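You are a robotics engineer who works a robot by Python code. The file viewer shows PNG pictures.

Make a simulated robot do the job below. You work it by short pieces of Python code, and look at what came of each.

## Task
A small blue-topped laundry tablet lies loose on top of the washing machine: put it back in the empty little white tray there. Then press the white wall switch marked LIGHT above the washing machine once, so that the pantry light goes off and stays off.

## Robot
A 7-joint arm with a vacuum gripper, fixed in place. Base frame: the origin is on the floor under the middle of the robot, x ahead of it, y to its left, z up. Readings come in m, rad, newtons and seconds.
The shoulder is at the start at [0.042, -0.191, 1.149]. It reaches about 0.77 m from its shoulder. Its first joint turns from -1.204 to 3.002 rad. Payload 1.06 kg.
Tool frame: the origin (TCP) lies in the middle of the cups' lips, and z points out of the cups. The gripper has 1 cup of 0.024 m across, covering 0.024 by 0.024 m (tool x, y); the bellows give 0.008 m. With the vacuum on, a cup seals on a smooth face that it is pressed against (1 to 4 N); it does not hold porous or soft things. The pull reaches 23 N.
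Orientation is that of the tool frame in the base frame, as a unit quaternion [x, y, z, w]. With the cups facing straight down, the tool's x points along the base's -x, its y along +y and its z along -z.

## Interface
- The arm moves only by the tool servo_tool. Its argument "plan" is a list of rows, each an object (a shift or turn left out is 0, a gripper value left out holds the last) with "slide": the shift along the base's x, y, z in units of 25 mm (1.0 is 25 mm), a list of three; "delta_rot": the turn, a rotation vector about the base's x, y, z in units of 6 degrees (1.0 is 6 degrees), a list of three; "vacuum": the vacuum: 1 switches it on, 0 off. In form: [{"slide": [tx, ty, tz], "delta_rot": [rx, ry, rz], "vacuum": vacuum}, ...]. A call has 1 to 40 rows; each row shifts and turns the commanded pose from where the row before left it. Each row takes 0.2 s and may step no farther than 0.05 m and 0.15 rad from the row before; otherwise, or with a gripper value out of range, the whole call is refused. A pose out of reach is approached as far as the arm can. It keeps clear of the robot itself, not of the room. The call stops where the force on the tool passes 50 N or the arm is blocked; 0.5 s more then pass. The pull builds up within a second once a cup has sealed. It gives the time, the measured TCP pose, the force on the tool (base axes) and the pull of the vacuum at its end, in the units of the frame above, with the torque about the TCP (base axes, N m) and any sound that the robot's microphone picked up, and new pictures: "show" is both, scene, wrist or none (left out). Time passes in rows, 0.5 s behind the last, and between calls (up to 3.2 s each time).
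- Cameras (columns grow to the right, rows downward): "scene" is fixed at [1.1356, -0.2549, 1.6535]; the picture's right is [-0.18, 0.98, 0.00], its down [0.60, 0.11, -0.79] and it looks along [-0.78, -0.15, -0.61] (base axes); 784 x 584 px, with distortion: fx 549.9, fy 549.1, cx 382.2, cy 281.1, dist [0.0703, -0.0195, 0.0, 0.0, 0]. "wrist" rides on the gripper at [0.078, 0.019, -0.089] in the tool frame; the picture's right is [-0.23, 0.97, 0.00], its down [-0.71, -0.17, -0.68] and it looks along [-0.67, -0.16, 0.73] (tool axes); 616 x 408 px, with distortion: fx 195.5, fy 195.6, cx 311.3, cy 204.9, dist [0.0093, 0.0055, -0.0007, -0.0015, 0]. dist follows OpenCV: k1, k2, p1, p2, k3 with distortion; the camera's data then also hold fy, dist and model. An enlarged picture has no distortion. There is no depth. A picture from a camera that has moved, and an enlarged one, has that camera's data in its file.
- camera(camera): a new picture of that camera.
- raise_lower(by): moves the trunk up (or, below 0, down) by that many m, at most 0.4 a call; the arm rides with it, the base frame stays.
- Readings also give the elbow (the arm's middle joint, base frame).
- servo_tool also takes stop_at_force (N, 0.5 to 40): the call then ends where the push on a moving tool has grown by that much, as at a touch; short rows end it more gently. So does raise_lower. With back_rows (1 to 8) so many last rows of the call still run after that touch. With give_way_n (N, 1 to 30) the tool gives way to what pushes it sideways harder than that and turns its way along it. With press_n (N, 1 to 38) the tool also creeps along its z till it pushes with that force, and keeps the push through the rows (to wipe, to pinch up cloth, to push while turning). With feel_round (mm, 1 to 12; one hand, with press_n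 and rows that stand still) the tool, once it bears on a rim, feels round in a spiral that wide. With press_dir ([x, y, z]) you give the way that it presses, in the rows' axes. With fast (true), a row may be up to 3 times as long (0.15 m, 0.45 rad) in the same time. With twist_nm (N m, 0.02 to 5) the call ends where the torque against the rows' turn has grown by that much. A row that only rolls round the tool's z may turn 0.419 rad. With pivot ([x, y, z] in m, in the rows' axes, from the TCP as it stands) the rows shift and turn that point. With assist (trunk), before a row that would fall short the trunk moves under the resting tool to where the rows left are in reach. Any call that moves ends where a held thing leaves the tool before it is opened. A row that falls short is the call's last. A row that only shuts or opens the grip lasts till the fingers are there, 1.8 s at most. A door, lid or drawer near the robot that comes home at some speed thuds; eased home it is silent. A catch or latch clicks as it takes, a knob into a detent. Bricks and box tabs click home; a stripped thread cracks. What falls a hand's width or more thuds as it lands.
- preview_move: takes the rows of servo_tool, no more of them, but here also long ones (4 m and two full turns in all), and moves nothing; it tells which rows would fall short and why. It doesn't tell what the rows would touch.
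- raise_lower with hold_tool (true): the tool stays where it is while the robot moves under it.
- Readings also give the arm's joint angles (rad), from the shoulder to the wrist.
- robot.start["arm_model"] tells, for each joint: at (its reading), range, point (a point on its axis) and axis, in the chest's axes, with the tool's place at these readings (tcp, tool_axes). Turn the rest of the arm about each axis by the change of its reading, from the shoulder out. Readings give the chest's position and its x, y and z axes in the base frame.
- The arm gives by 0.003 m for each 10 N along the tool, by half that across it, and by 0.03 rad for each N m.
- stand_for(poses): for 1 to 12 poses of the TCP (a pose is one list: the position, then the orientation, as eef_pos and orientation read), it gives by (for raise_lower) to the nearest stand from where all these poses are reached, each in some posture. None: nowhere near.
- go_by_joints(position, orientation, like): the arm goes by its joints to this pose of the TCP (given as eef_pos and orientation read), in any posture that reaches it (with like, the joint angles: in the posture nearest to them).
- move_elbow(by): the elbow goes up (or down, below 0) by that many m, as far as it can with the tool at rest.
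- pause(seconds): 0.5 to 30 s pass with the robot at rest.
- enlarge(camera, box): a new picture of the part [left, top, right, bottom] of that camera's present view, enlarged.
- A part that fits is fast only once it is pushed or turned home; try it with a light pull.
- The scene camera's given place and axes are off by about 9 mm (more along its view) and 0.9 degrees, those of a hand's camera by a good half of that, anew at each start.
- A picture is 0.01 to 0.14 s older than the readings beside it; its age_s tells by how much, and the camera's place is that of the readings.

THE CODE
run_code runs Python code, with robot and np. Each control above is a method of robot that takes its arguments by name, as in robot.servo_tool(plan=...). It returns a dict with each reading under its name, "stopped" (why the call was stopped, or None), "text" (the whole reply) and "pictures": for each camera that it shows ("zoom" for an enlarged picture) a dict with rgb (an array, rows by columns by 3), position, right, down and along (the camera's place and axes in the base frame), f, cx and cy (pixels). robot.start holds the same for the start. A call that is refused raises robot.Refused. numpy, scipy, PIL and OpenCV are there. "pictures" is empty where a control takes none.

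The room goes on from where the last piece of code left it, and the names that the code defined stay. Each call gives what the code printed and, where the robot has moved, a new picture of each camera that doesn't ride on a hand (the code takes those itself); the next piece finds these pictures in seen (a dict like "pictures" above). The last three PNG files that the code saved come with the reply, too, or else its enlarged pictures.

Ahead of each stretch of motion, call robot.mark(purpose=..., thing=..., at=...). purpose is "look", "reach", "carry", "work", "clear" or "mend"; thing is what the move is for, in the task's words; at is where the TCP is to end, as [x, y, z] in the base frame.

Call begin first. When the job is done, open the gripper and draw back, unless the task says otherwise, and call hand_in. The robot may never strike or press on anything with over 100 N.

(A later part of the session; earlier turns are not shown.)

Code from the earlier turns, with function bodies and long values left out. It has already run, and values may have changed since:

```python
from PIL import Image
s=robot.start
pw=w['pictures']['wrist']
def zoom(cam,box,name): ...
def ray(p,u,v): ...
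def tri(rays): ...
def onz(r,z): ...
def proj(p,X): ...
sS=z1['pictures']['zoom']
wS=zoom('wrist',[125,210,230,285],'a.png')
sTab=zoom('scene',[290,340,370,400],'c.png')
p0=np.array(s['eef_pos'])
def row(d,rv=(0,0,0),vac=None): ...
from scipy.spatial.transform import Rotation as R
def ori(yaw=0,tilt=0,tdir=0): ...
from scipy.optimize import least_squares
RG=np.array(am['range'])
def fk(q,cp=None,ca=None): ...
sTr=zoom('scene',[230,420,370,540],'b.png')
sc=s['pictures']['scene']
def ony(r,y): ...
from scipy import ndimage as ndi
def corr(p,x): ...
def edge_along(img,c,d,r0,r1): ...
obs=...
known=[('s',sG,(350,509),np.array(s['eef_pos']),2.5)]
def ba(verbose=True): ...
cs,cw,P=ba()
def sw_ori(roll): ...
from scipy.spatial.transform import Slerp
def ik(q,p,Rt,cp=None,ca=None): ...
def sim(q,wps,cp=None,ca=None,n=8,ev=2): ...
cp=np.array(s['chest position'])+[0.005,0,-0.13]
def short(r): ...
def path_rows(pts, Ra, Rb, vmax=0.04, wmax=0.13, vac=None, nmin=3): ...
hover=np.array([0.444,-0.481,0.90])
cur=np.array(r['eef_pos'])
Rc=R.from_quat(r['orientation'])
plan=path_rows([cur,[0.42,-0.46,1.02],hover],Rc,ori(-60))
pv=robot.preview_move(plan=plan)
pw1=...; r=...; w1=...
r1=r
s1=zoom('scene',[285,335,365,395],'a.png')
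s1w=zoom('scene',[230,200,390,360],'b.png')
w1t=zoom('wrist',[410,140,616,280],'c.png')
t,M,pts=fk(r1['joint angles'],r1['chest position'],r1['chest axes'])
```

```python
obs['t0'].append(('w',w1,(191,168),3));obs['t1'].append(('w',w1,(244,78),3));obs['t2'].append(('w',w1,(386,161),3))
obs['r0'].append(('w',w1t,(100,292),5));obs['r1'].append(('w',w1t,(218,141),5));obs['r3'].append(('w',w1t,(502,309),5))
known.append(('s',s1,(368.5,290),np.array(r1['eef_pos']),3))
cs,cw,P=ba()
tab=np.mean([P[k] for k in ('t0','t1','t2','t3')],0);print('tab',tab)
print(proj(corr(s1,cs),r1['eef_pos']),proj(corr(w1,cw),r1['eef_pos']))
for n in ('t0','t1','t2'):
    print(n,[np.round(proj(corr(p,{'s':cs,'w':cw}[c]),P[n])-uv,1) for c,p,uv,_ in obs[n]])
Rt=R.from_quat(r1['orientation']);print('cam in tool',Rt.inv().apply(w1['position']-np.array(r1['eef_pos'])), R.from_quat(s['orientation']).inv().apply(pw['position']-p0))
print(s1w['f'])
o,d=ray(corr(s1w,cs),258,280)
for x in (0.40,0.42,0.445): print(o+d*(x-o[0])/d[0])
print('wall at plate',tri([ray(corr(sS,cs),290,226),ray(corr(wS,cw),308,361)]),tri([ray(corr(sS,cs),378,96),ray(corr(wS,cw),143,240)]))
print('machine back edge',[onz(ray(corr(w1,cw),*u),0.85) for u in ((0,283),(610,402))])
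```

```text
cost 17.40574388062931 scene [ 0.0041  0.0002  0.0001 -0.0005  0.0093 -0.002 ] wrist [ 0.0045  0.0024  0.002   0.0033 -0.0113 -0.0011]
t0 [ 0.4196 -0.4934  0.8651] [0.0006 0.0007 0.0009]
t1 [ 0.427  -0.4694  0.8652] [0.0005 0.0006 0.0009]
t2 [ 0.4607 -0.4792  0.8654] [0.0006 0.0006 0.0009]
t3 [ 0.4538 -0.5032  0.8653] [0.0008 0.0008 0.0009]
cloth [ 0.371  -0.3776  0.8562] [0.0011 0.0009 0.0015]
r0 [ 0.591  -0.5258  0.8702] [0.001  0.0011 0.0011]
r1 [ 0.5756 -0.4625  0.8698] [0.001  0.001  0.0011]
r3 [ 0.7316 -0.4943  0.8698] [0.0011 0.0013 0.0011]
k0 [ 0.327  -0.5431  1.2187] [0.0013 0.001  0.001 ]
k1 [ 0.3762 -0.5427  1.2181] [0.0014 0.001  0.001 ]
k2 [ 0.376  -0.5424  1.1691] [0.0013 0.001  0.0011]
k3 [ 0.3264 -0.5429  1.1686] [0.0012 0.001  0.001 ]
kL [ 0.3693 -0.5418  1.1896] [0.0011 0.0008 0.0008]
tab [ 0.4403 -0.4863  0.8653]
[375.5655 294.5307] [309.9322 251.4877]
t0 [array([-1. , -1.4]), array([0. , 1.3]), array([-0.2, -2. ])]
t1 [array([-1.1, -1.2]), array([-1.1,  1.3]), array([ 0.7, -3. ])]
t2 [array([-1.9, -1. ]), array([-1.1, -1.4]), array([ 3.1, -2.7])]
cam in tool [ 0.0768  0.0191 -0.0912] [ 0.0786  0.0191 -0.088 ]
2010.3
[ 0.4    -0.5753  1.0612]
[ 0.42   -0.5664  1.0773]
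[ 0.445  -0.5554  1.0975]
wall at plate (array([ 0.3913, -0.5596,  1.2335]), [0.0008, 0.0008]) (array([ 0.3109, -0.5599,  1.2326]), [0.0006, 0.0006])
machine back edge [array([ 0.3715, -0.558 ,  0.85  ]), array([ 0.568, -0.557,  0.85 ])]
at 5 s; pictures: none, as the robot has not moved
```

```python
s1x=zoom('scene',[250,240,330,310],'a.png')
print(pw1['position'],w1['position'],w1t['position'],pw1['along'],w1['along'])
print('cam in tool',Rt.inv().apply(pw1['position']-np.array(r1['eef_pos'])))
c=robot.camera(camera='wrist');print(c['text'],c['pictures']['wrist']['position'])
print(Rt.inv().apply(pw1['along']),R.from_quat(s['orientation']).inv().apply(pw['along']),Rt.inv().apply(w1['along']))
s1y=zoom('scene',[250,140,450,320],'b.png')
```

```text
[ 0.4226 -0.406   0.9913] [ 0.4226 -0.406   0.9913] [ 0.4226 -0.406   0.9913] [ 0.1921 -0.6545 -0.7313] [ 0.1921 -0.6545 -0.7313]
cam in tool [ 0.0768  0.0191 -0.0912]
taken [ 0.4226 -0.406   0.9913]
[-0.6653 -0.1638  0.7284] [-0.666  -0.1615  0.7282] [-0.6653 -0.1638  0.7284]
at 5 s; pictures: a.png, b.png
```

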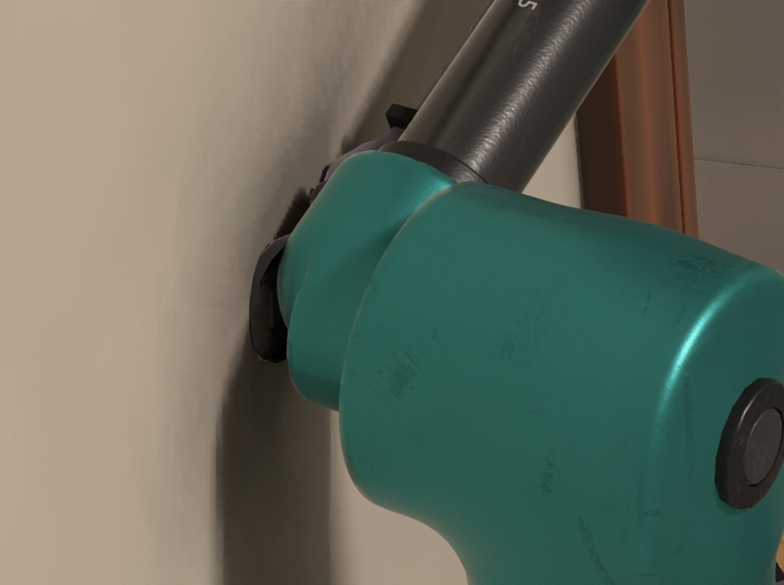

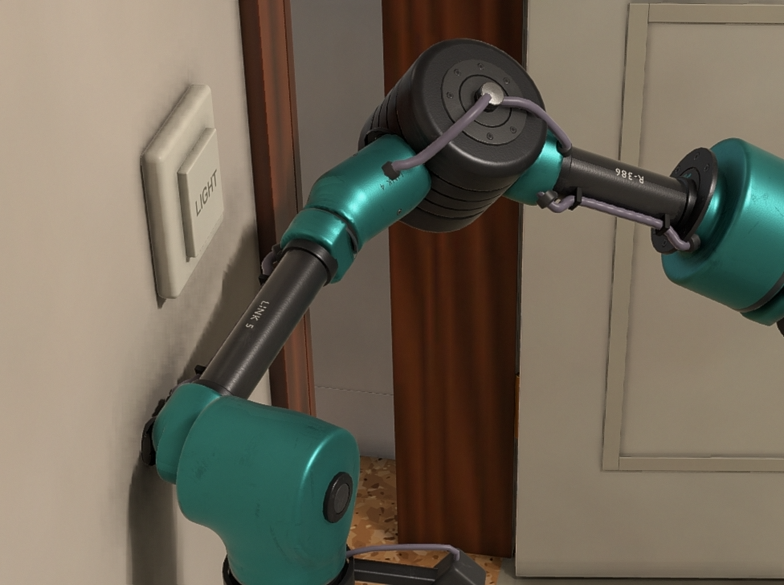

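```python
def lip_pts(p,c,a,b,a0,a1):
    out=[]
    for t in np.radians(np.arange(a0,a1,10)):
        d=np.array([a*np.cos(t),b*np.sin(t)]);L=np.linalg.norm(d)
        out.append(edge_along(p['rgb'],c,d/L,L-7,L+7))
    return np.array(out)
lw=lip_pts(w1,(311,266),71,55,170,375);ls=lip_pts(s1,(368.5,290),65,47,-10,195)
qw=corr(w1,cw);qs=corr(s1,cs)
def rescup(x):
    return [np.linalg.norm(onz(ray(q,*u),x[2])-x[:3])-x[3] for q,L in((qw,lw),(qs,ls)) for u in L]
o=least_squares(rescup,list(r1['eef_pos'])+[0.012],x_scale=0.001);cup=o.x[:3];print('cup',o.x,np.std(o.fun))
# silhouette fit of the blue slab (rounded box) by support functions
def blue(p):
    a=p['rgb'].astype(int);m=(a[...,2]-a[...,0]>22)&(a[...,1]-a[...,0]>8)
    l,n=ndi.label(m);k=np.argmax(ndi.sum(m,l,range(1,n+1)))+1
    return np.argwhere(l==k)[:,::-1].astype(float)
views=[(corr(sTab,cs),blue(sTab),np.arange(0,360,6)),(qw,blue(w1),np.r_[np.arange(120,360,6),np.arange(0,30,6)])]
sph=R.random(600,random_state=0).apply([0,0,1])
def slab(x):
    cx,cy,zt,yaw,a,b,h,rr=x
    C=np.array([[i*(a-rr),j*(b-rr),k] for i in(-1,1) for j in(-1,1) for k in(-rr,-h+rr)])
    return (R.from_euler('z',yaw).apply(C)[:,None]+rr*sph[None]).reshape(-1,3)+[cx,cy,zt]
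def ressl(x):
    X=slab(x);out=[]
    for q,m,an in views:
        D=np.array([np.cos(np.radians(an)),np.sin(np.radians(an))])
        out+=list((proj(q,X).T@D).max(0)-(m@D).max(0))
    return out
o=least_squares(ressl,[*tab,-0.28,0.018,0.013,0.007,0.002],x_scale=[.001,.001,.001,.05,.001,.001,.001,.001]);print('slab',o.x,np.std(o.fun))
print('rel',o.x[:3]-cup, tab-cup);slabx=o.x
```

```text
cup [ 0.4455 -0.483   0.9019  0.0124] 0.0003078126230581911
slab [ 0.4397 -0.4867  0.8657 -0.2885  0.0177  0.0127  0.0057  0.0017] 1.1799688179728092
rel [-0.0058 -0.0036 -0.0362] [-0.0052 -0.0033 -0.0366]
at 5 s; pictures: none, as the robot has not moved
```

```python
robot.mark(purpose='reach',thing='blue-topped laundry tablet',at=[0.4395,-0.486,0.863])
rv=np.radians([-5,0,0])
plan=[row([-0.002,-0.0005,-0.006],rv*0.45),row([-0.0025,-0.0015,-0.012],rv*0.4),row([-0.0011,-0.0015,-0.009],rv*0.15)]
print((R.from_rotvec(rv)*ori(-60)).as_matrix()[:,2])
r2=robot.servo_tool(plan=plan);print(r2['text'])
s2=zoom('scene',[285,335,365,395],'a.png');w2=zoom('wrist',[245,120,365,240],'b.png');s2x=zoom('scene',[250,240,350,330],'c.png')
```

```text
[ 0.     -0.0872 -0.9962]
clock: 6.4
eef_pos: [0.4381, -0.4848, 0.8718]
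orientation: [0.499, 0.865, -0.037, 0.021]
wrist_force: [-0.4, 0.3, -0.3]
wrist_torque: [-0.02, -0.04, 0.03]
pull: 0.0
joint angles: [0.094, 2.128, -0.019, 1.342, -1.012, 1.196, -2.279]
elbow: [0.1733, -0.4482, 1.1435]
joints allow a turn about the tool's z of: [5.585, -0.698]
trunk travel left (down, up): [-0.307, 0.185]
chest position: [0.0573, -0.0008, 1.0238]
chest axes: [[0.8432, -0.0001, -0.5376], [0.0, 1.0, -0.0001], [0.5376, 0.0001, 0.8432]]
at 6 s; pictures: scene, a.png, b.png, c.png
```

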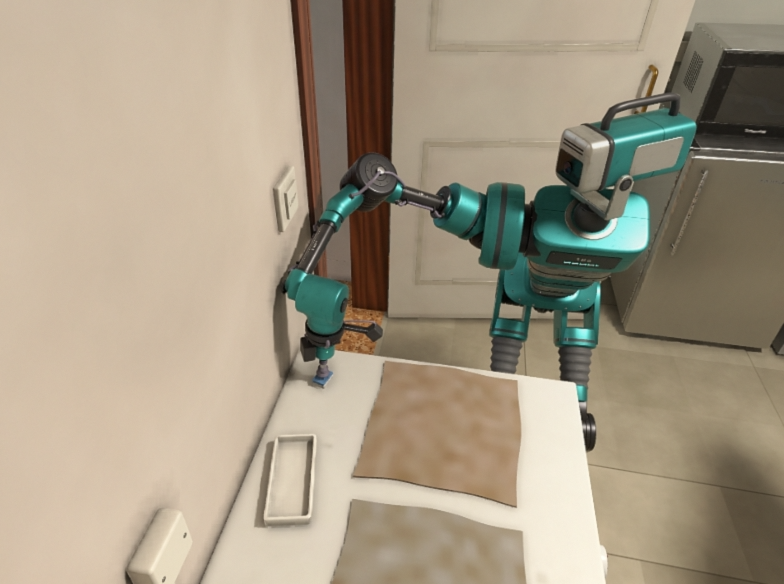

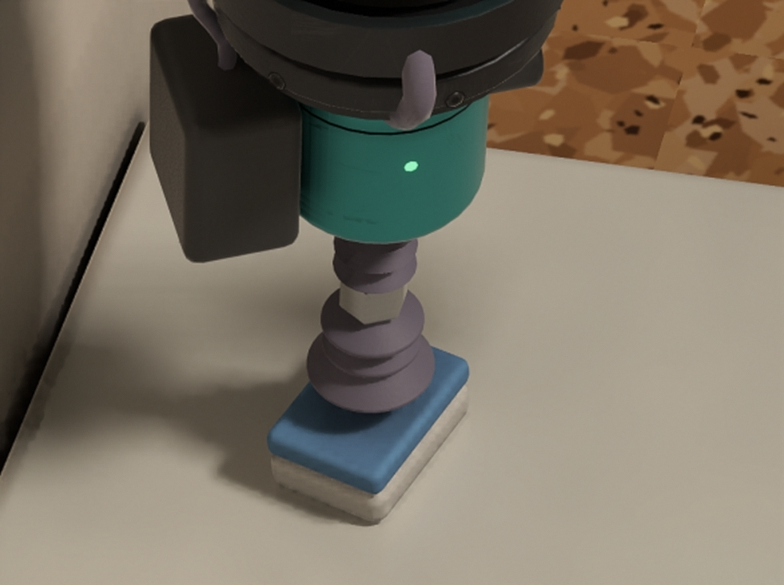

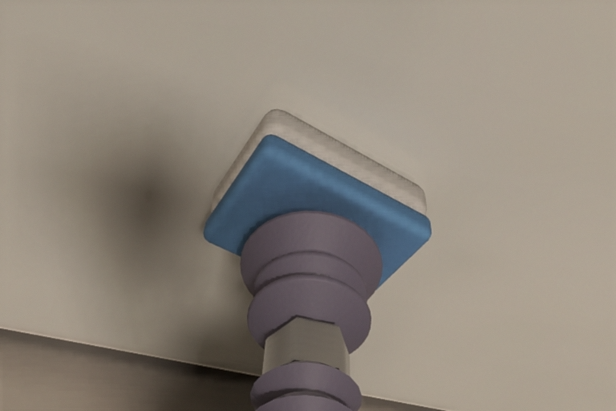

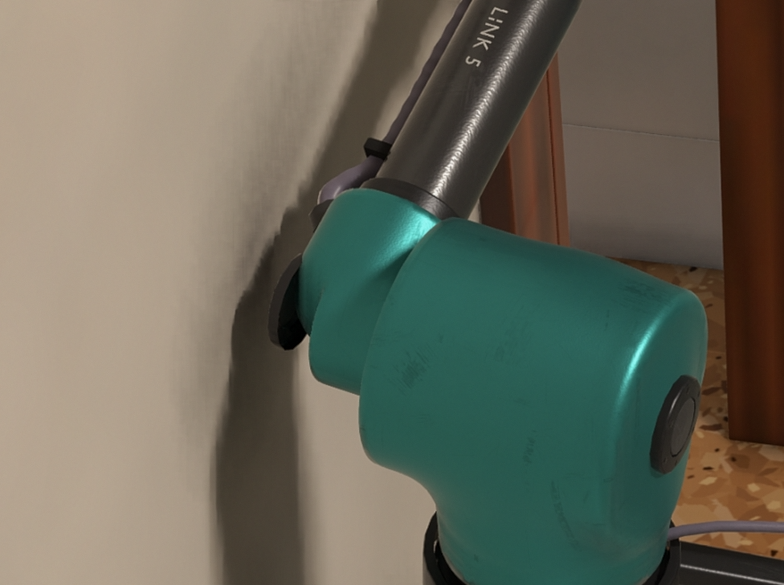

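```python
qs2=corr(s2,cs);qw2=corr(w2,cw)
ls2=lip_pts(s2,(371,363),64,49,-10,195)
n2=R.from_quat(r2['orientation']).as_matrix()[:,2]
def onpl(r,x,n):
    o,d=r;return o+d*((x-o)@n)/(d@n)
# tablet as seen by this wrist picture
views=[(qw2,blue(w2),np.r_[np.arange(126,360,6),np.arange(0,36,6)])]
o=least_squares(lambda x:ressl(np.r_[x,slabx[3:]])+list((x-slabx[:3])/0.001),slabx[:3],x_scale=0.001);print('tab in w2',o.x,np.std(o.fun))
qw2['position']=qw2['position']-(o.x-slabx[:3])
o=least_squares(lambda x:[np.linalg.norm(onpl(ray(q,*u),x[:3],n2)-x[:3])-x[3] for q,L in((qw2,lw),(qs2,ls2)) for u in L],list(r2['eef_pos'])+[0.012],x_scale=0.001)
print(o.x,np.std(o.fun),'rel',slabx[:3]-o.x[:3])
```

```text
tab in w2 [ 0.4391 -0.4865  0.8645] 0.3160949771790979
[ 0.4389 -0.4858  0.874   0.0125] 0.00011071920646248159 rel [ 0.0007 -0.0009 -0.0083]
at 6 s; pictures: none, as the robot has not moved
```

```python
plan=[row([0.0005,-0.0007,-0.004],vac=1),row([0,0,-0.003]),row([0,0,-0.002]),row([0,0,-0.0015]),row([0,0,-0.001]),row([0,0,-0.001])]
r3=robot.servo_tool(plan=plan,stop_at_force=3.5);print(r3['text'])
s3=zoom('scene',[285,335,365,395],'a.png');w3=zoom('wrist',[245,120,365,240],'b.png')
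```

```text
clock: 7.7
eef_pos: [0.4399, -0.4858, 0.8663]
orientation: [0.5, 0.865, -0.037, 0.023]
wrist_force: [0.0, 0.9, 0.7]
wrist_torque: [0.03, 0.02, 0.02]
pull: 22.6
joint angles: [0.07, 2.124, -0.01, 1.335, -1.012, 1.18, -2.281]
elbow: [0.173, -0.4492, 1.1392]
joints allow a turn about the tool's z of: [5.585, -0.698]
trunk travel left (down, up): [-0.307, 0.186]
chest position: [0.0573, -0.0009, 1.0238]
chest axes: [[0.8432, 0.0, -0.5375], [0.0, 1.0, 0.0], [0.5375, 0.0, 0.8432]]
stopped in row 4: the force on the tool changed by as much as was asked; the commanded pose now lies on the row's line, as far along as the tool got
at 8 s; pictures: scene, a.png, b.png
```

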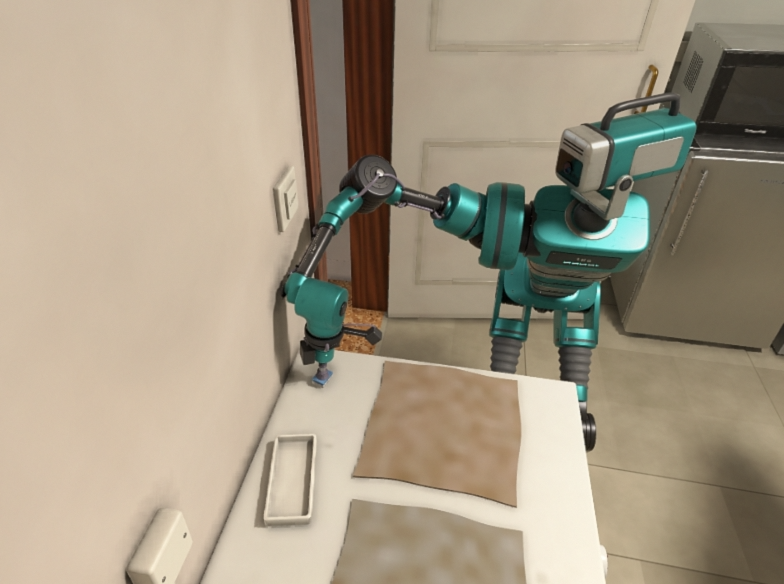

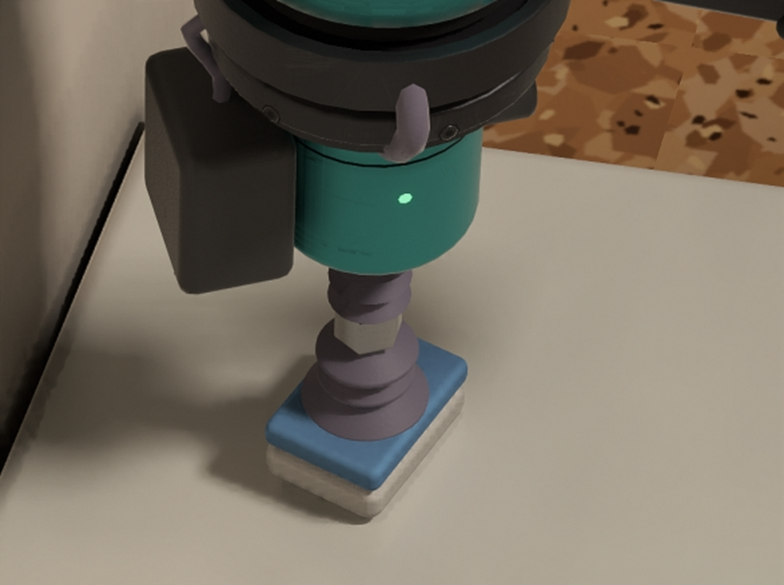

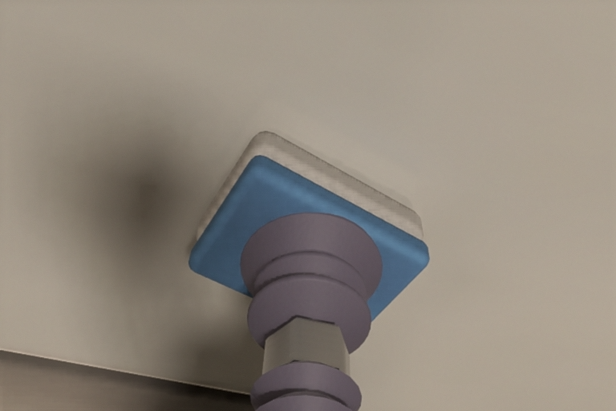

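```python
cur=np.array([0.4394,-0.4862,0.8665]);Rc=R.from_rotvec(np.radians([-5,0,0]))*ori(-60)
ne=(P['r0']+P['r1'])/2;td=(P['r3']-P['r0']);td/=np.linalg.norm(td)
place=ne+0.038*td;print(place)
hv=np.array([place[0],place[1],0.897])
for t in (14,16,18,20):
    Rp=ori(-55,t,-33)
    plan=path_rows([cur,cur+[0,0.004,0.075],hv+[-0.02,0.003,0.045],hv],Rc,Rp,vmax=0.03)
    print(t,len(plan),robot.preview_move(plan=plan+[row([0,0,-0.026])])['text'])
Rp=ori(-55,18,-33)
plan=path_rows([cur,cur+[0,0.004,0.075],hv+[-0.02,0.003,0.045],hv],Rc,Rp,vmax=0.03)
def simrows(r,cur,Rc,plan):
    q=r['joint angles'];p=np.array(cur);Rr=Rc
    for w in plan:
        p=p+np.array(w['slide'])*0.025;Rr=R.from_rotvec(np.radians(np.array(w['delta_rot'])*6))*Rr
        q,e,pts=ik(q,p,Rr,r['chest position'],r['chest axes'])
        print(np.round(p,3),np.round(q,2),round(e,3),'elb',np.round(pts[3],3),'wr',np.round(pts[5],3),'cam',np.round(p+Rr.apply([0.078,0.019,-0.089]),3))
simrows(r3,cur,Rc,plan)
```

```text
[ 0.6204 -0.4858  0.8699]
14 10 every row is in reach
16 10 every row is in reach
18 10 every row is in reach
20 10 every row is in reach
[ 0.44  -0.486  0.876] [ 0.1   2.13 -0.02  1.35 -1.02  1.19 -2.28] 0.0 elb [ 0.171 -0.448  1.143] wr [ 0.438 -0.469  1.058] cam [ 0.416 -0.401  0.957]
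[ 0.447 -0.485  0.892] [ 0.12  2.15 -0.    1.33 -1.01  1.21 -2.29] 0.0 elb [ 0.171 -0.445  1.149] wr [ 0.441 -0.467  1.074] cam [ 0.421 -0.4    0.973]
[ 0.467 -0.484  0.911] [ 0.07  2.19  0.05  1.26 -0.97  1.22 -2.32] 0.0 elb [ 0.182 -0.438  1.154] wr [ 0.456 -0.464  1.092] cam [ 0.438 -0.398  0.989]
[ 0.493 -0.484  0.921] [-0.01  2.23  0.11  1.17 -0.93  1.21 -2.35] 0.0 elb [ 0.2   -0.429  1.154] wr [ 0.475 -0.461  1.102] cam [ 0.46  -0.397  0.998]
[ 0.52  -0.483  0.926] [-0.11  2.28  0.16  1.06 -0.88  1.2  -2.4 ] 0.0 elb [ 0.221 -0.419  1.151] wr [ 0.496 -0.459  1.106] cam [ 0.483 -0.397  1.001]
[ 0.547 -0.484  0.927] [-0.22  2.32  0.21  0.95 -0.82  1.18 -2.44] 0.0 elb [ 0.243 -0.408  1.142] wr [ 0.518 -0.458  1.106] cam [ 0.507 -0.396  0.999]
[ 0.575 -0.484  0.924] [-0.33  2.37  0.26  0.81 -0.76  1.17 -2.5 ] 0.0 elb [ 0.265 -0.397  1.129] wr [ 0.539 -0.456  1.101] cam [ 0.531 -0.396  0.994]
[ 0.601 -0.485  0.915] [-0.46  2.42  0.3   0.67 -0.69  1.16 -2.55] 0.0 elb [ 0.286 -0.386  1.11 ] wr [ 0.559 -0.455  1.091] cam [ 0.554 -0.397  0.982]
[ 0.615 -0.485  0.905] [-0.54  2.44  0.33  0.58 -0.65  1.15 -2.59] 0.0 elb [ 0.298 -0.38   1.094] wr [ 0.57  -0.455  1.079] cam [ 0.567 -0.397  0.97 ]
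[ 0.62  -0.486  0.897] [-0.57  2.45  0.33  0.55 -0.64  1.13 -2.6 ] 0.0 elb [ 0.302 -0.378  1.087] wr [ 0.573 -0.455  1.071] cam [ 0.571 -0.398  0.961]
at 8 s; pictures: scene
```

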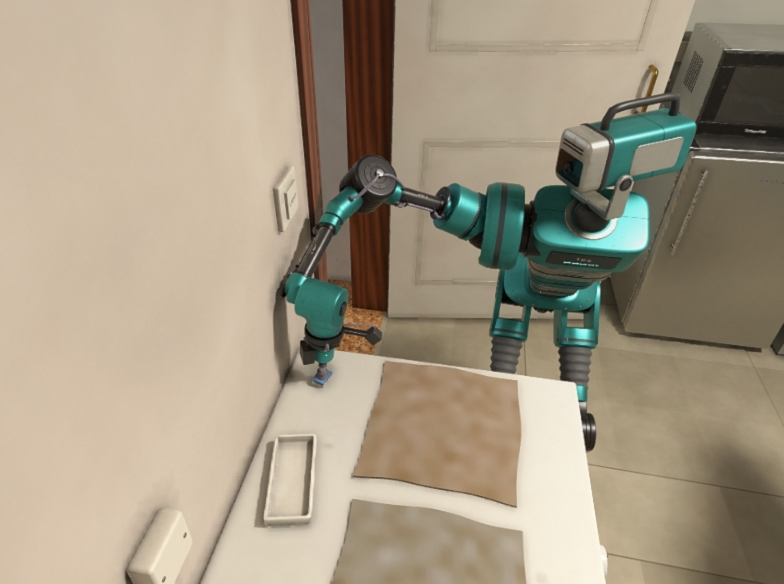

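```python
Rp=ori(-55,16,-38)
plan=path_rows([cur,cur+[0,0.004,0.065],hv+[-0.02,0.003,0.04],hv],Rc,Rp,vmax=0.03)
pv=robot.preview_move(plan=plan+[row([0,0,-0.026])]);print(pv['text'])
if pv['text'].startswith('every row'):
    robot.mark(purpose='carry',thing='laundry tablet into the little white tray',at=[0.620,-0.486,0.874])
    r4=robot.servo_tool(plan=plan);print(r4['text'])
    s4=zoom('scene',[220,390,380,535],'a.png');w4=zoom('wrist',[215,100,455,260],'b.png')
```

```text
every row is in reach
clock: 10.2
eef_pos: [0.621, -0.4867, 0.8967]
orientation: [0.458, 0.878, -0.022, 0.137]
wrist_force: [0.6, -0.5, -0.2]
wrist_torque: [0.01, 0.0, -0.02]
pull: 22.9
joint angles: [-0.637, 2.478, 0.326, 0.436, -0.586, 1.206, -2.641]
elbow: [0.3128, -0.3723, 1.0765]
joints allow a turn about the tool's z of: [5.585, -0.349]
trunk travel left (down, up): [-0.307, 0.186]
chest position: [0.0572, -0.0009, 1.0238]
chest axes: [[0.8433, 0.0, -0.5375], [0.0, 1.0, 0.0], [0.5375, 0.0, 0.8433]]
at 10 s; pictures: scene, a.png, b.png
```

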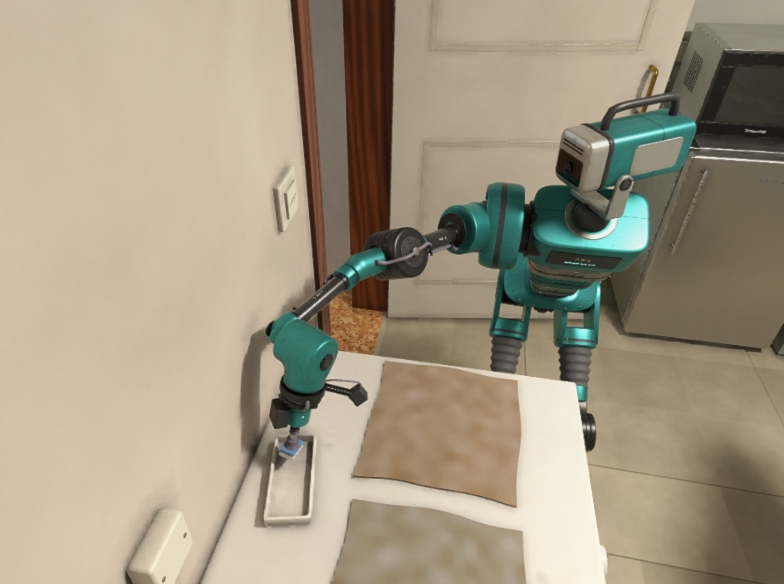

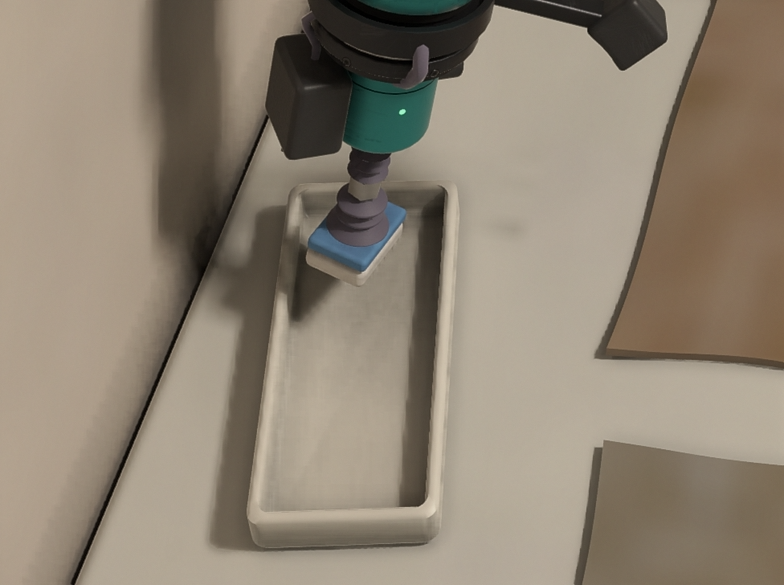

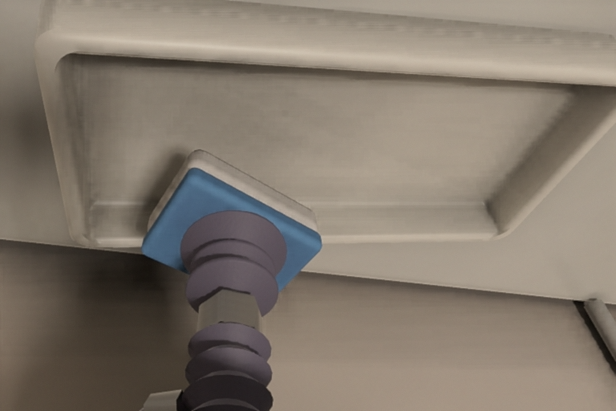

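```python
q4=corr(w4,cw)
print([onz(ray(q4,*u),0.870) for u in ((48,45),(84,243),(502,236))])
print('floor corner',tri([ray(q4,93,204),ray(corr(sTr,cs),289,112)]))
plan=[row([0,0.0015,-0.005]),row([0,0.0015,-0.005]),row([0,0.0005,-0.004]),row([0,0,-0.003])]+[row([0,0,-0.0015])]*7
r5=robot.servo_tool(plan=plan,stop_at_force=2.0);print(r5['text'])
s5=zoom('scene',[240,410,350,500],'a.png');w5=zoom('wrist',[215,100,455,260],'b.png')
```

```text
[array([ 0.5759, -0.4625,  0.87  ]), array([ 0.5902, -0.5247,  0.87  ]), array([ 0.7288, -0.4932,  0.87  ])]
floor corner (array([ 0.5923, -0.5217,  0.8564]), [0.0004, 0.0004])
clock: 12.5
eef_pos: [0.6191, -0.4824, 0.8757]
orientation: [0.457, 0.879, -0.023, 0.137]
wrist_force: [-0.5, 0.3, 1.0]
wrist_torque: [0.0, 0.01, -0.04]
pull: 22.9
joint angles: [-0.642, 2.468, 0.328, 0.506, -0.602, 1.143, -2.608]
elbow: [0.3092, -0.3756, 1.0734]
joints allow a turn about the tool's z of: [5.585, -0.349]
trunk travel left (down, up): [-0.307, 0.186]
chest position: [0.0573, -0.0009, 1.0238]
chest axes: [[0.8432, 0.0, -0.5375], [0.0, 1.0, 0.0], [0.5375, 0.0, 0.8432]]
stopped in row 9: the force on the tool changed by as much as was asked; the commanded pose now lies on the row's line, as far along as the tool got
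at 12 s; pictures: scene, a.png, b.png
```

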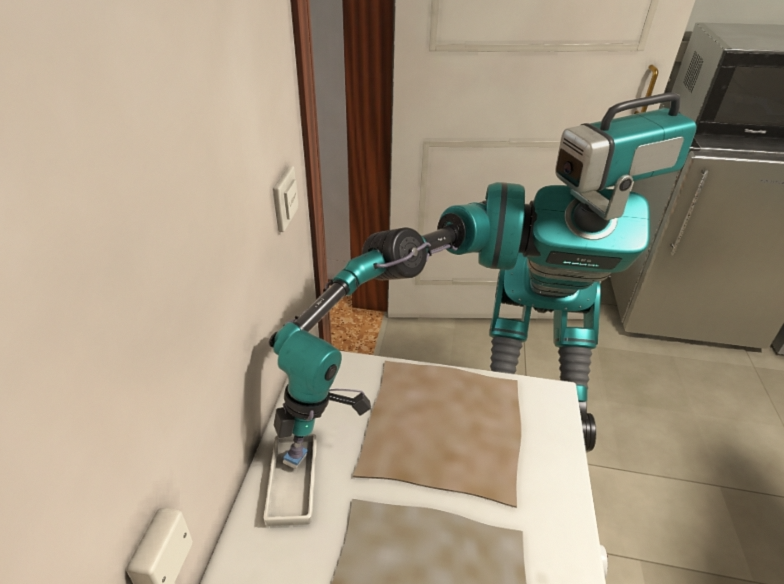

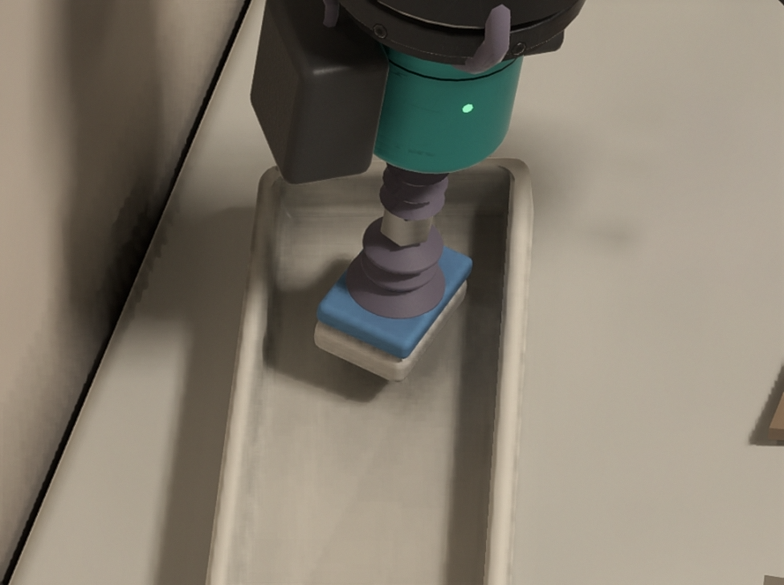

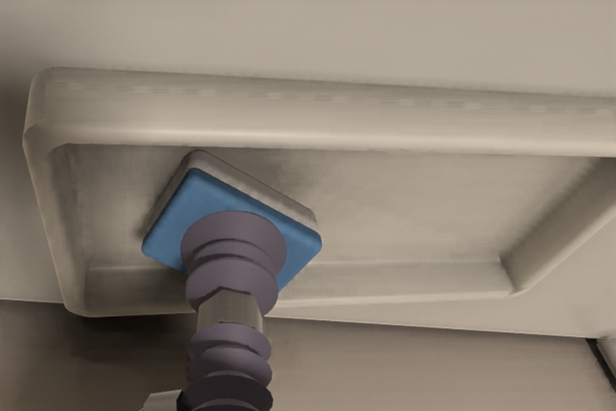

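```python
key=np.mean([P[k] for k in ('k0','k1','k2','k3')],0);print(key)
cur=np.array([0.620,-0.4823,0.8757])
up=np.array([-0.006,0.005,0.03])
a=cur+up
pre=np.array([key[0],-0.515,key[2]])
for yaw in (-40,-60,-80):
    Rs=R.from_euler('x',-90,degrees=True)*ori(yaw)
    plan=path_rows([a,a+[-0.03,0.03,0.12],pre+[0.03,0.09,-0.01],pre],Rp,Rs,vmax=0.04,wmax=0.13)
    print(yaw,len(plan),np.degrees((Rs*Rp.inv()).magnitude()),robot.preview_move(plan=[row(up)]+plan+[row([0,-0.04,0])])['text'])
Rs=R.from_euler('x',-90,degrees=True)*ori(-60)
plan=path_rows([a,a+[-0.03,0.03,0.12],pre+[0.03,0.09,-0.01],pre],Rp,Rs,vmax=0.04,wmax=0.13)
simrows(r5,cur,Rp,[row(up)]+plan+[row([0,-0.04,0]),row([0,0.04,0]),row([0,0.04,0]),row([0,0.02,0])])
```

```text
[ 0.3514 -0.5428  1.1936]
-40 14 83.82227476118902 every row is in reach
-60 13 80.45766066157627 every row is in reach
-80 13 81.14864237112064 every row is in reach
[ 0.614 -0.477  0.906] [-0.54  2.46  0.31  0.57 -0.65  1.18 -2.58] 0.0 elb [ 0.301 -0.374  1.096] wr [ 0.574 -0.446  1.082] cam [ 0.568 -0.389  0.972]
[ 0.611 -0.474  0.918] [-0.48  2.47  0.28  0.64 -0.7   1.17 -2.53] 0.0 elb [ 0.297 -0.373  1.111] wr [ 0.572 -0.436  1.092] cam [ 0.565 -0.383  0.98 ]
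[ 0.601 -0.469  0.941] [-0.36  2.5   0.22  0.76 -0.8   1.15 -2.43] 0.0 elb [ 0.287 -0.368  1.138] wr [ 0.564 -0.415  1.112] cam [ 0.557 -0.372  0.996]
[ 0.583 -0.462  0.973] [-0.21  2.55  0.15  0.91 -0.92  1.15 -2.31] 0.0 elb [ 0.271 -0.357  1.174] wr [ 0.548 -0.387  1.137] cam [ 0.541 -0.358  1.016]
[ 0.561 -0.457  1.004] [-0.09  2.57  0.16  1.04 -1.1   1.21 -2.19] 0.003 elb [ 0.252 -0.353  1.198] wr [ 0.529 -0.362  1.157] cam [ 0.522 -0.348  1.034]
[ 0.537 -0.453  1.034] [ 0.02  2.57  0.2   1.16 -1.29  1.3  -2.08] 0.002 elb [ 0.232 -0.352  1.216] wr [ 0.509 -0.339  1.173] cam [ 0.501 -0.34   1.05 ]
[ 0.511 -0.451  1.062] [ 0.11  2.57  0.23  1.28 -1.45  1.4  -2.01] 0.001 elb [ 0.213 -0.351  1.231] wr [ 0.487 -0.319  1.186] cam [ 0.478 -0.336  1.064]
[ 0.484 -0.451  1.089] [ 0.2   2.57  0.25  1.39 -1.57  1.5  -1.96] 0.0 elb [ 0.192 -0.351  1.243] wr [ 0.464 -0.304  1.196] cam [ 0.453 -0.336  1.077]
[ 0.457 -0.453  1.115] [ 0.29  2.57  0.25  1.5  -1.68  1.59 -1.93] 0.0 elb [ 0.171 -0.351  1.253] wr [ 0.44  -0.293  1.203] cam [ 0.427 -0.34   1.089]
[ 0.428 -0.458  1.14 ] [ 0.39  2.57  0.23  1.6  -1.78  1.67 -1.93] 0.0 elb [ 0.148 -0.351  1.26 ] wr [ 0.416 -0.288  1.207] cam [ 0.401 -0.348  1.1  ]
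[ 0.399 -0.468  1.163] [ 0.48  2.57  0.19  1.7  -1.89  1.72 -1.94] 0.0 elb [ 0.123 -0.352  1.266] wr [ 0.391 -0.291  1.208] cam [ 0.373 -0.363  1.11 ]
[ 0.371 -0.485  1.182] [ 0.58  2.57  0.11  1.78 -2.    1.74 -1.96] 0.0 elb [ 0.099 -0.354  1.268] wr [ 0.367 -0.304  1.205] cam [ 0.347 -0.388  1.117]
[ 0.356 -0.504  1.191] [ 0.64  2.57  0.04  1.83 -2.08  1.73 -1.96] 0.0 elb [ 0.085 -0.356  1.268] wr [ 0.355 -0.321  1.199] cam [ 0.333 -0.412  1.118]
[ 0.351 -0.515  1.194] [ 0.65  2.56  0.    1.84 -2.13  1.72 -1.96] 0.0 elb [ 0.081 -0.357  1.267] wr [ 0.351 -0.332  1.194] cam [ 0.329 -0.426  1.117]
[ 0.351 -0.555  1.194] [ 0.67  2.51 -0.07  1.77 -2.2   1.63 -2.  ] 0.0 elb [ 0.077 -0.372  1.257] wr [ 0.351 -0.372  1.194] cam [ 0.329 -0.466  1.117]
[ 0.351 -0.515  1.194] [ 0.65  2.56  0.    1.84 -2.14  1.72 -1.96] 0.0 elb [ 0.081 -0.358  1.266] wr [ 0.351 -0.332  1.194] cam [ 0.329 -0.426  1.117]
[ 0.351 -0.475  1.194] [ 0.63  2.57  0.12  1.89 -2.1   1.85 -1.94] 0.0 elb [ 0.088 -0.354  1.269] wr [ 0.351 -0.292  1.194] cam [ 0.329 -0.386  1.117]
[ 0.351 -0.455  1.194] [ 0.6   2.57  0.19  1.91 -2.08  1.91 -1.94] 0.0 elb [ 0.093 -0.352  1.27 ] wr [ 0.351 -0.272  1.194] cam [ 0.329 -0.366  1.117]
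at 12 s; pictures: scene
```

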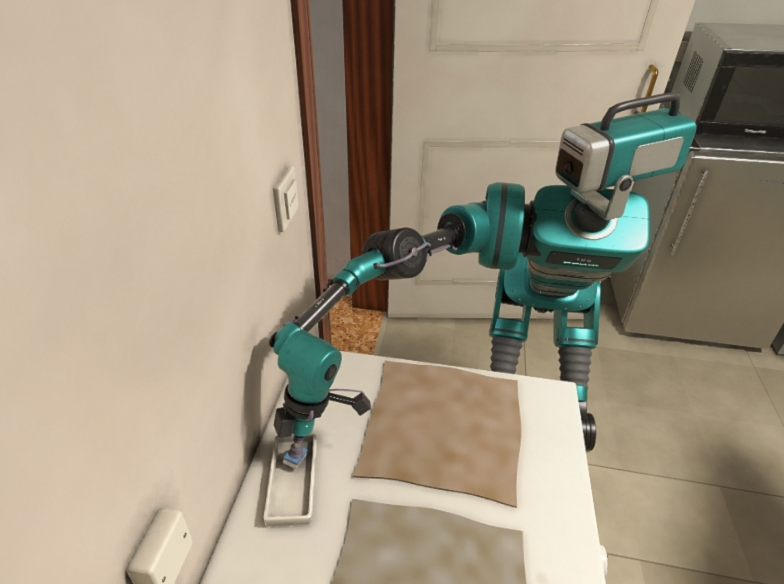

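```python
robot.mark(purpose='clear',thing='laundry tablet in the tray',at=[float(x) for x in a])
r6=robot.servo_tool(plan=[row([0,0,0],vac=0),row([0,0,0]),row([0,0,0]),row(up*0.2),row(up*0.4),row(up*0.4)]);print(r6['text'])
s6=zoom('scene',[220,390,380,535],'a.png');w6=zoom('wrist',[215,100,455,260],'b.png')
```

```text
clock: 14.4
eef_pos: [0.6144, -0.4774, 0.9044]
orientation: [0.457, 0.879, -0.023, 0.137]
wrist_force: [0.6, -0.1, 0.0]
wrist_torque: [0.01, 0.04, -0.01]
pull: 0.0
joint angles: [-0.541, 2.461, 0.307, 0.572, -0.641, 1.175, -2.58]
elbow: [0.2995, -0.3738, 1.097]
joints allow a turn about the tool's z of: [5.585, -0.349]
trunk travel left (down, up): [-0.307, 0.186]
chest position: [0.0574, -0.0009, 1.0238]
chest axes: [[0.8432, 0.0, -0.5377], [0.0, 1.0, 0.0], [0.5377, 0.0, 0.8432]]
at 14 s; pictures: scene, a.png, b.png
```

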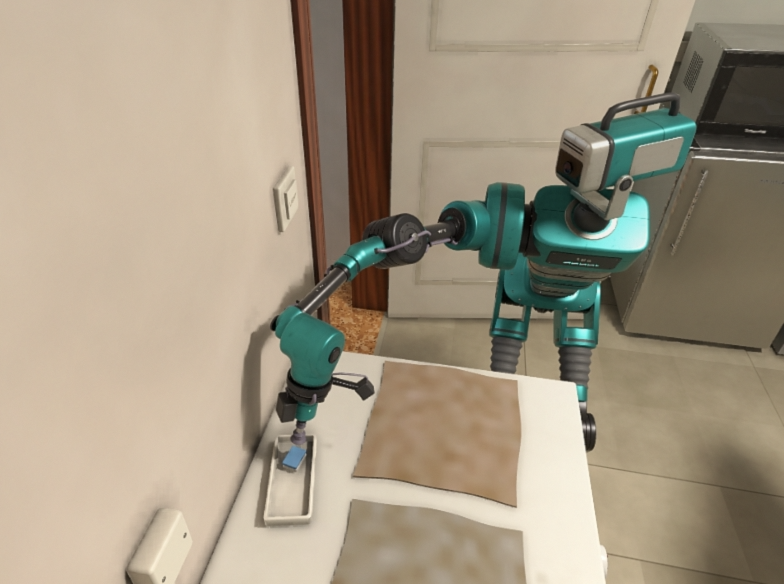

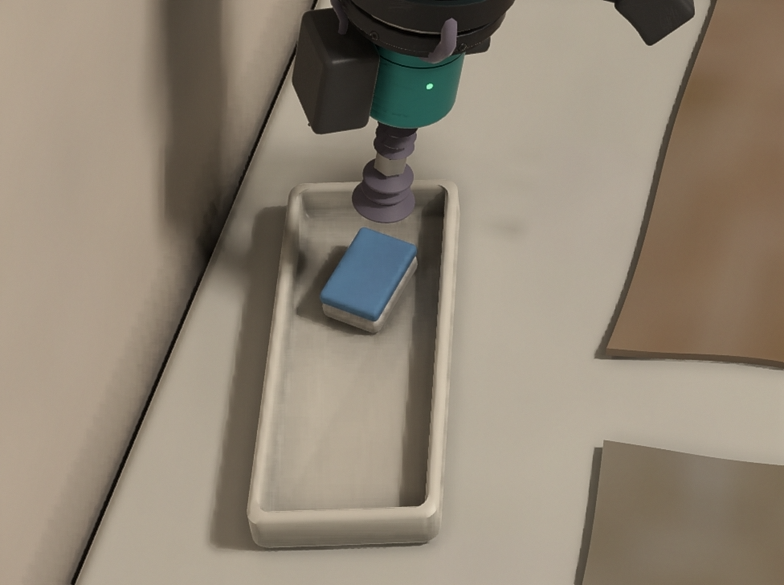

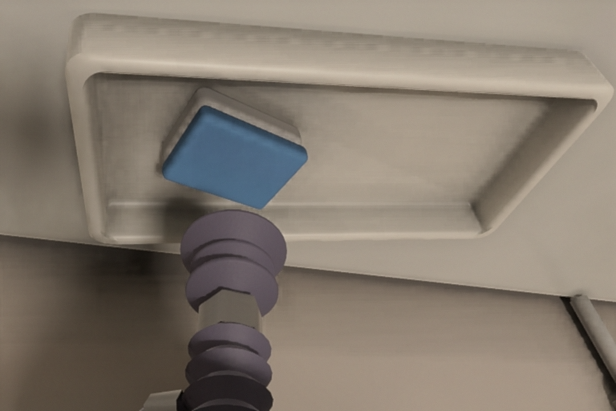

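```python
pre=np.array([key[0],-0.522,key[2]])
plan=path_rows([a,a+[-0.04,0.005,0.10],pre+[0.04,0.055,-0.02],pre],Rp,Rs,vmax=0.04,wmax=0.13)
pv=robot.preview_move(plan=plan+[row([0,-0.035,0])]);print(len(plan),pv['text'])
if pv['text'].startswith('every row'):
    robot.mark(purpose='reach',thing='white wall switch marked LIGHT',at=[float(x) for x in pre])
    r7=robot.servo_tool(plan=plan);print(r7['text'])
    s7=zoom('scene',[240,150,370,250],'a.png');w7=zoom('wrist',[200,90,420,260],'b.png')
    print([proj(corr(w7,cw),P[k]) for k in ('k0','k1','k2','k3','kL')],proj(corr(s7,cs),r7['eef_pos']))
```

```text
13 every row is in reach
clock: 17.3
eef_pos: [0.3524, -0.5226, 1.1937]
orientation: [0.351, 0.614, -0.612, 0.353]
wrist_force: [0.7, -0.1, -0.9]
wrist_torque: [0.04, 0.0, -0.01]
pull: 0.2
joint angles: [0.674, 2.442, 0.07, 1.838, -2.241, 1.789, -2.037]
elbow: [0.0767, -0.3842, 1.2463]
joints allow a turn about the tool's z of: [5.236, -1.047]
trunk travel left (down, up): [-0.307, 0.186]
chest position: [0.0573, -0.0009, 1.0238]
chest axes: [[0.8432, 0.0, -0.5376], [0.0, 1.0, 0.0], [0.5376, 0.0, 0.8432]]
[array([198.631 , 257.2523]), array([350.185 , 288.5997]), array([412.3986, 158.9629]), array([221.4114, 104.2636]), array([360.8341, 216.9623])] [384.4732 295.9915]
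at 17 s; pictures: scene, a.png, b.png
```

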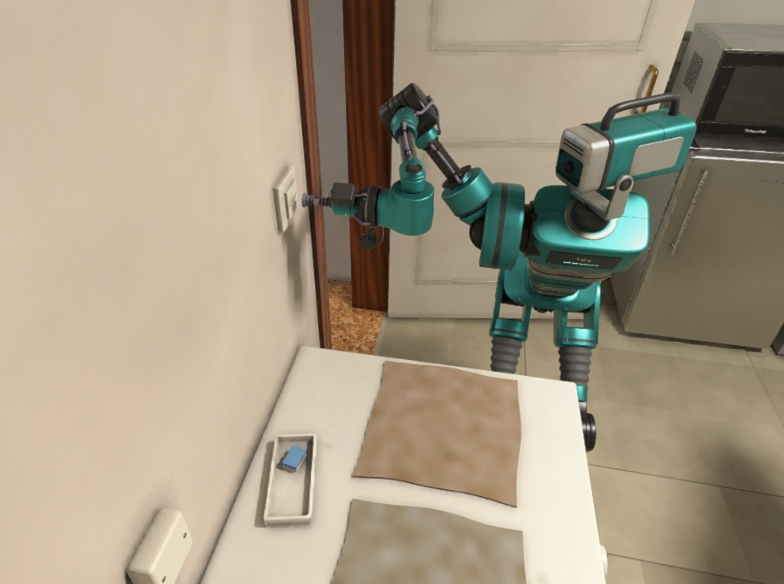

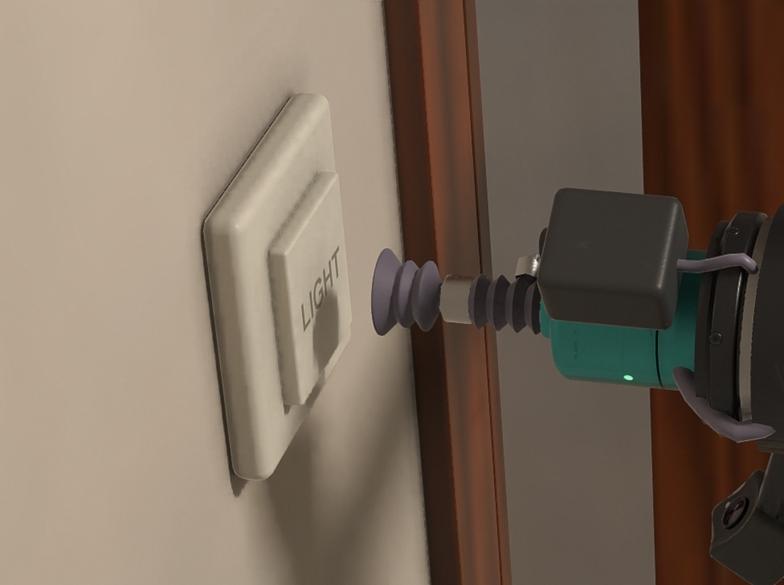

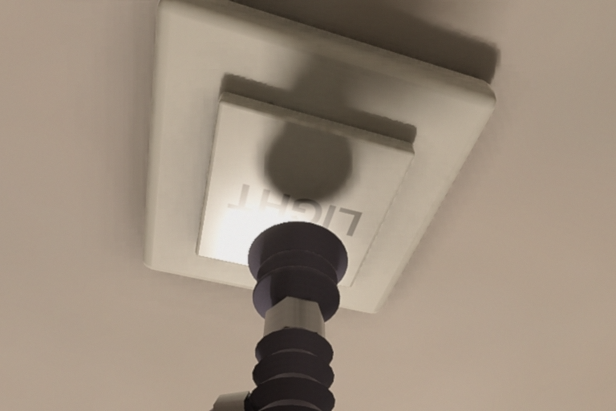

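```python
before=robot.camera(camera='scene')['pictures']['scene']['rgb'].mean()
robot.mark(purpose='work',thing='white wall switch marked LIGHT',at=[float(key[0]),-0.547,float(key[2])])
plan=[row([0,-0.005,0])]*3+[row([0,-0.003,0])]+[row([0,-0.0015,0])]*13+[row([0,0.012,0]),row([0,0.022,0]),row([0,0.025,0]),row([0,0.02,0]),row([0,0.011,0])]
print(robot.preview_move(plan=[row([0,-0.025,0]),row([0,0.09,0])])['text'])
r8=robot.servo_tool(plan=plan,stop_at_force=9,back_rows=5,show='scene');print(r8['text'])
print(before,r8['pictures']['scene']['rgb'].mean())
s8=zoom('scene',[240,150,370,250],'a.png')
```

```text
every row is in reach
clock: 22.5
eef_pos: [0.3507, -0.4626, 1.1925]
orientation: [0.352, 0.614, -0.611, 0.354]
wrist_force: [-0.2, 0.2, -0.5]
wrist_torque: [0.0, 0.0, 0.01]
pull: 0.1
joint angles: [0.609, 2.513, 0.208, 1.909, -2.129, 1.925, -1.969]
elbow: [0.0918, -0.3649, 1.2603]
joints allow a turn about the tool's z of: [4.887, -1.047]
a touch in row 17; it went on from row 18
trunk travel left (down, up): [-0.308, 0.185]
chest position: [0.0572, -0.0009, 1.0239]
chest axes: [[0.8433, 0.0, -0.5374], [0.0, 1.0, 0.0], [0.5374, 0.0, 0.8433]]
heard: click
149.61186122565465 52.716284887242566
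at 23 s; pictures: scene, a.png
```

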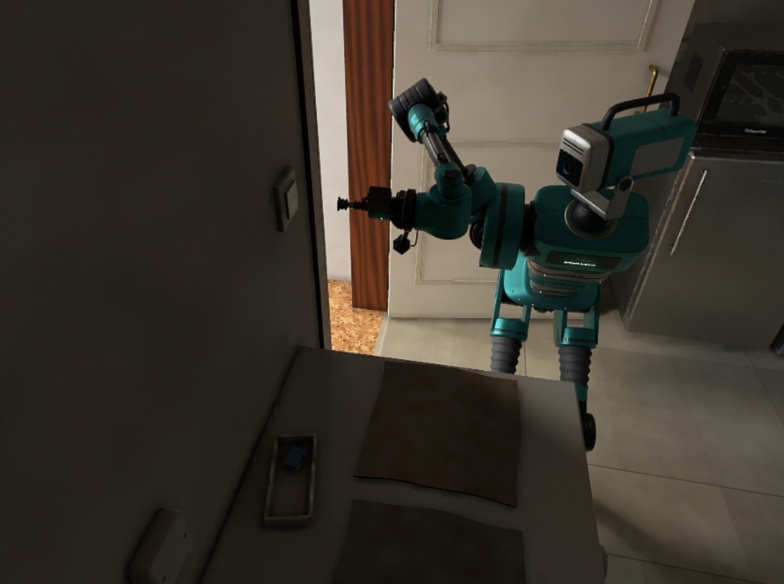

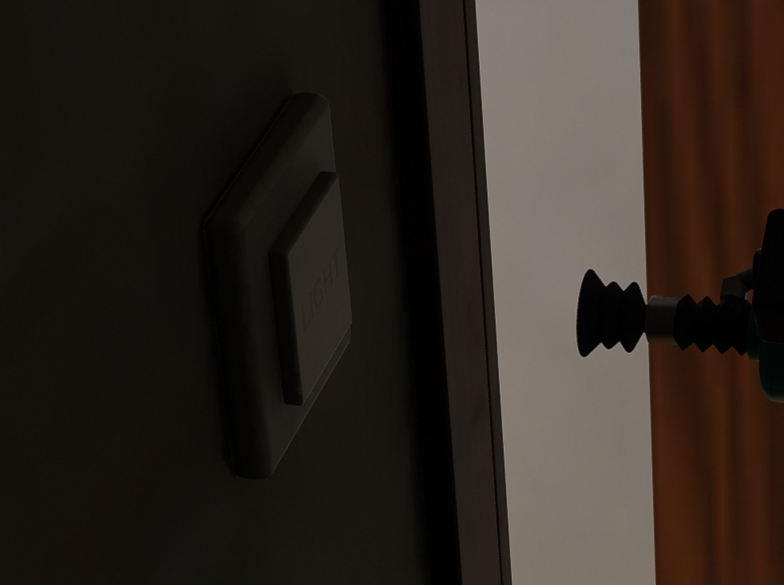

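```python
r9=robot.pause(seconds=2);print(r9['text'])
print(robot.camera(camera='scene')['pictures']['scene']['rgb'].mean())
z=robot.enlarge(camera='scene',box=[220,340,420,540])['pictures']['zoom']
Image.fromarray(np.clip(z['rgb'].astype(float)*4,0,255).astype(np.uint8)).save('a.png')
```

```text
clock: 24.5
eef_pos: [0.3509, -0.4631, 1.1924]
orientation: [0.352, 0.615, -0.61, 0.355]
wrist_force: [-0.3, 0.2, 0.6]
mean force: [-0.06, -0.01, 0.0]
wrist_torque: [0.0, 0.01, -0.01]
pull: 0.0
joint angles: [0.609, 2.513, 0.206, 1.908, -2.131, 1.925, -1.97]
elbow: [0.0918, -0.3649, 1.2603]
trunk travel left (down, up): [-0.308, 0.185]
chest position: [0.0573, -0.0009, 1.0239]
chest axes: [[0.8433, 0.0, -0.5374], [0.0, 1.0, 0.0], [0.5374, 0.0, 0.8433]]
52.71730704268008
at 25 s; pictures: scene, a.png
```

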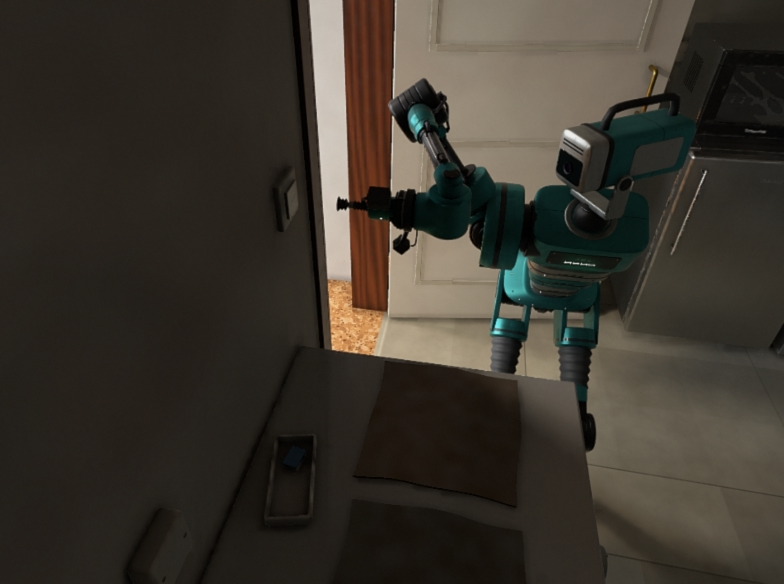

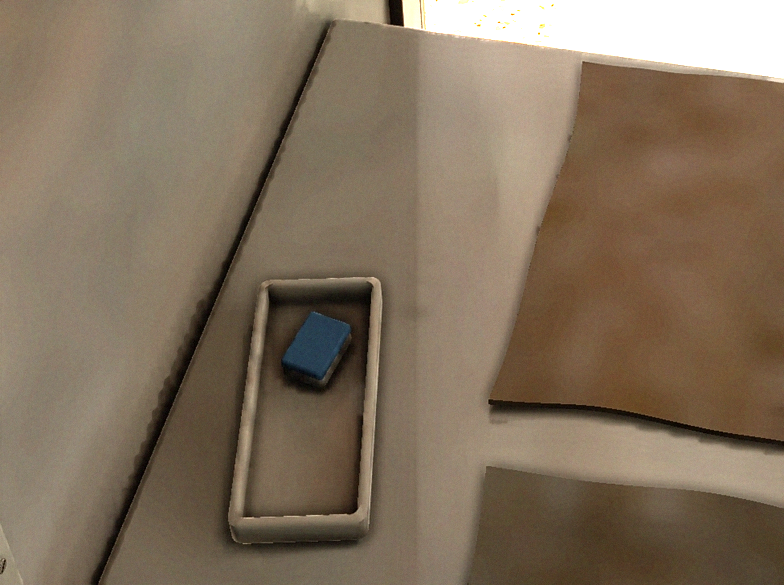

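Request:
hand_in()

```text
Handed in.
```

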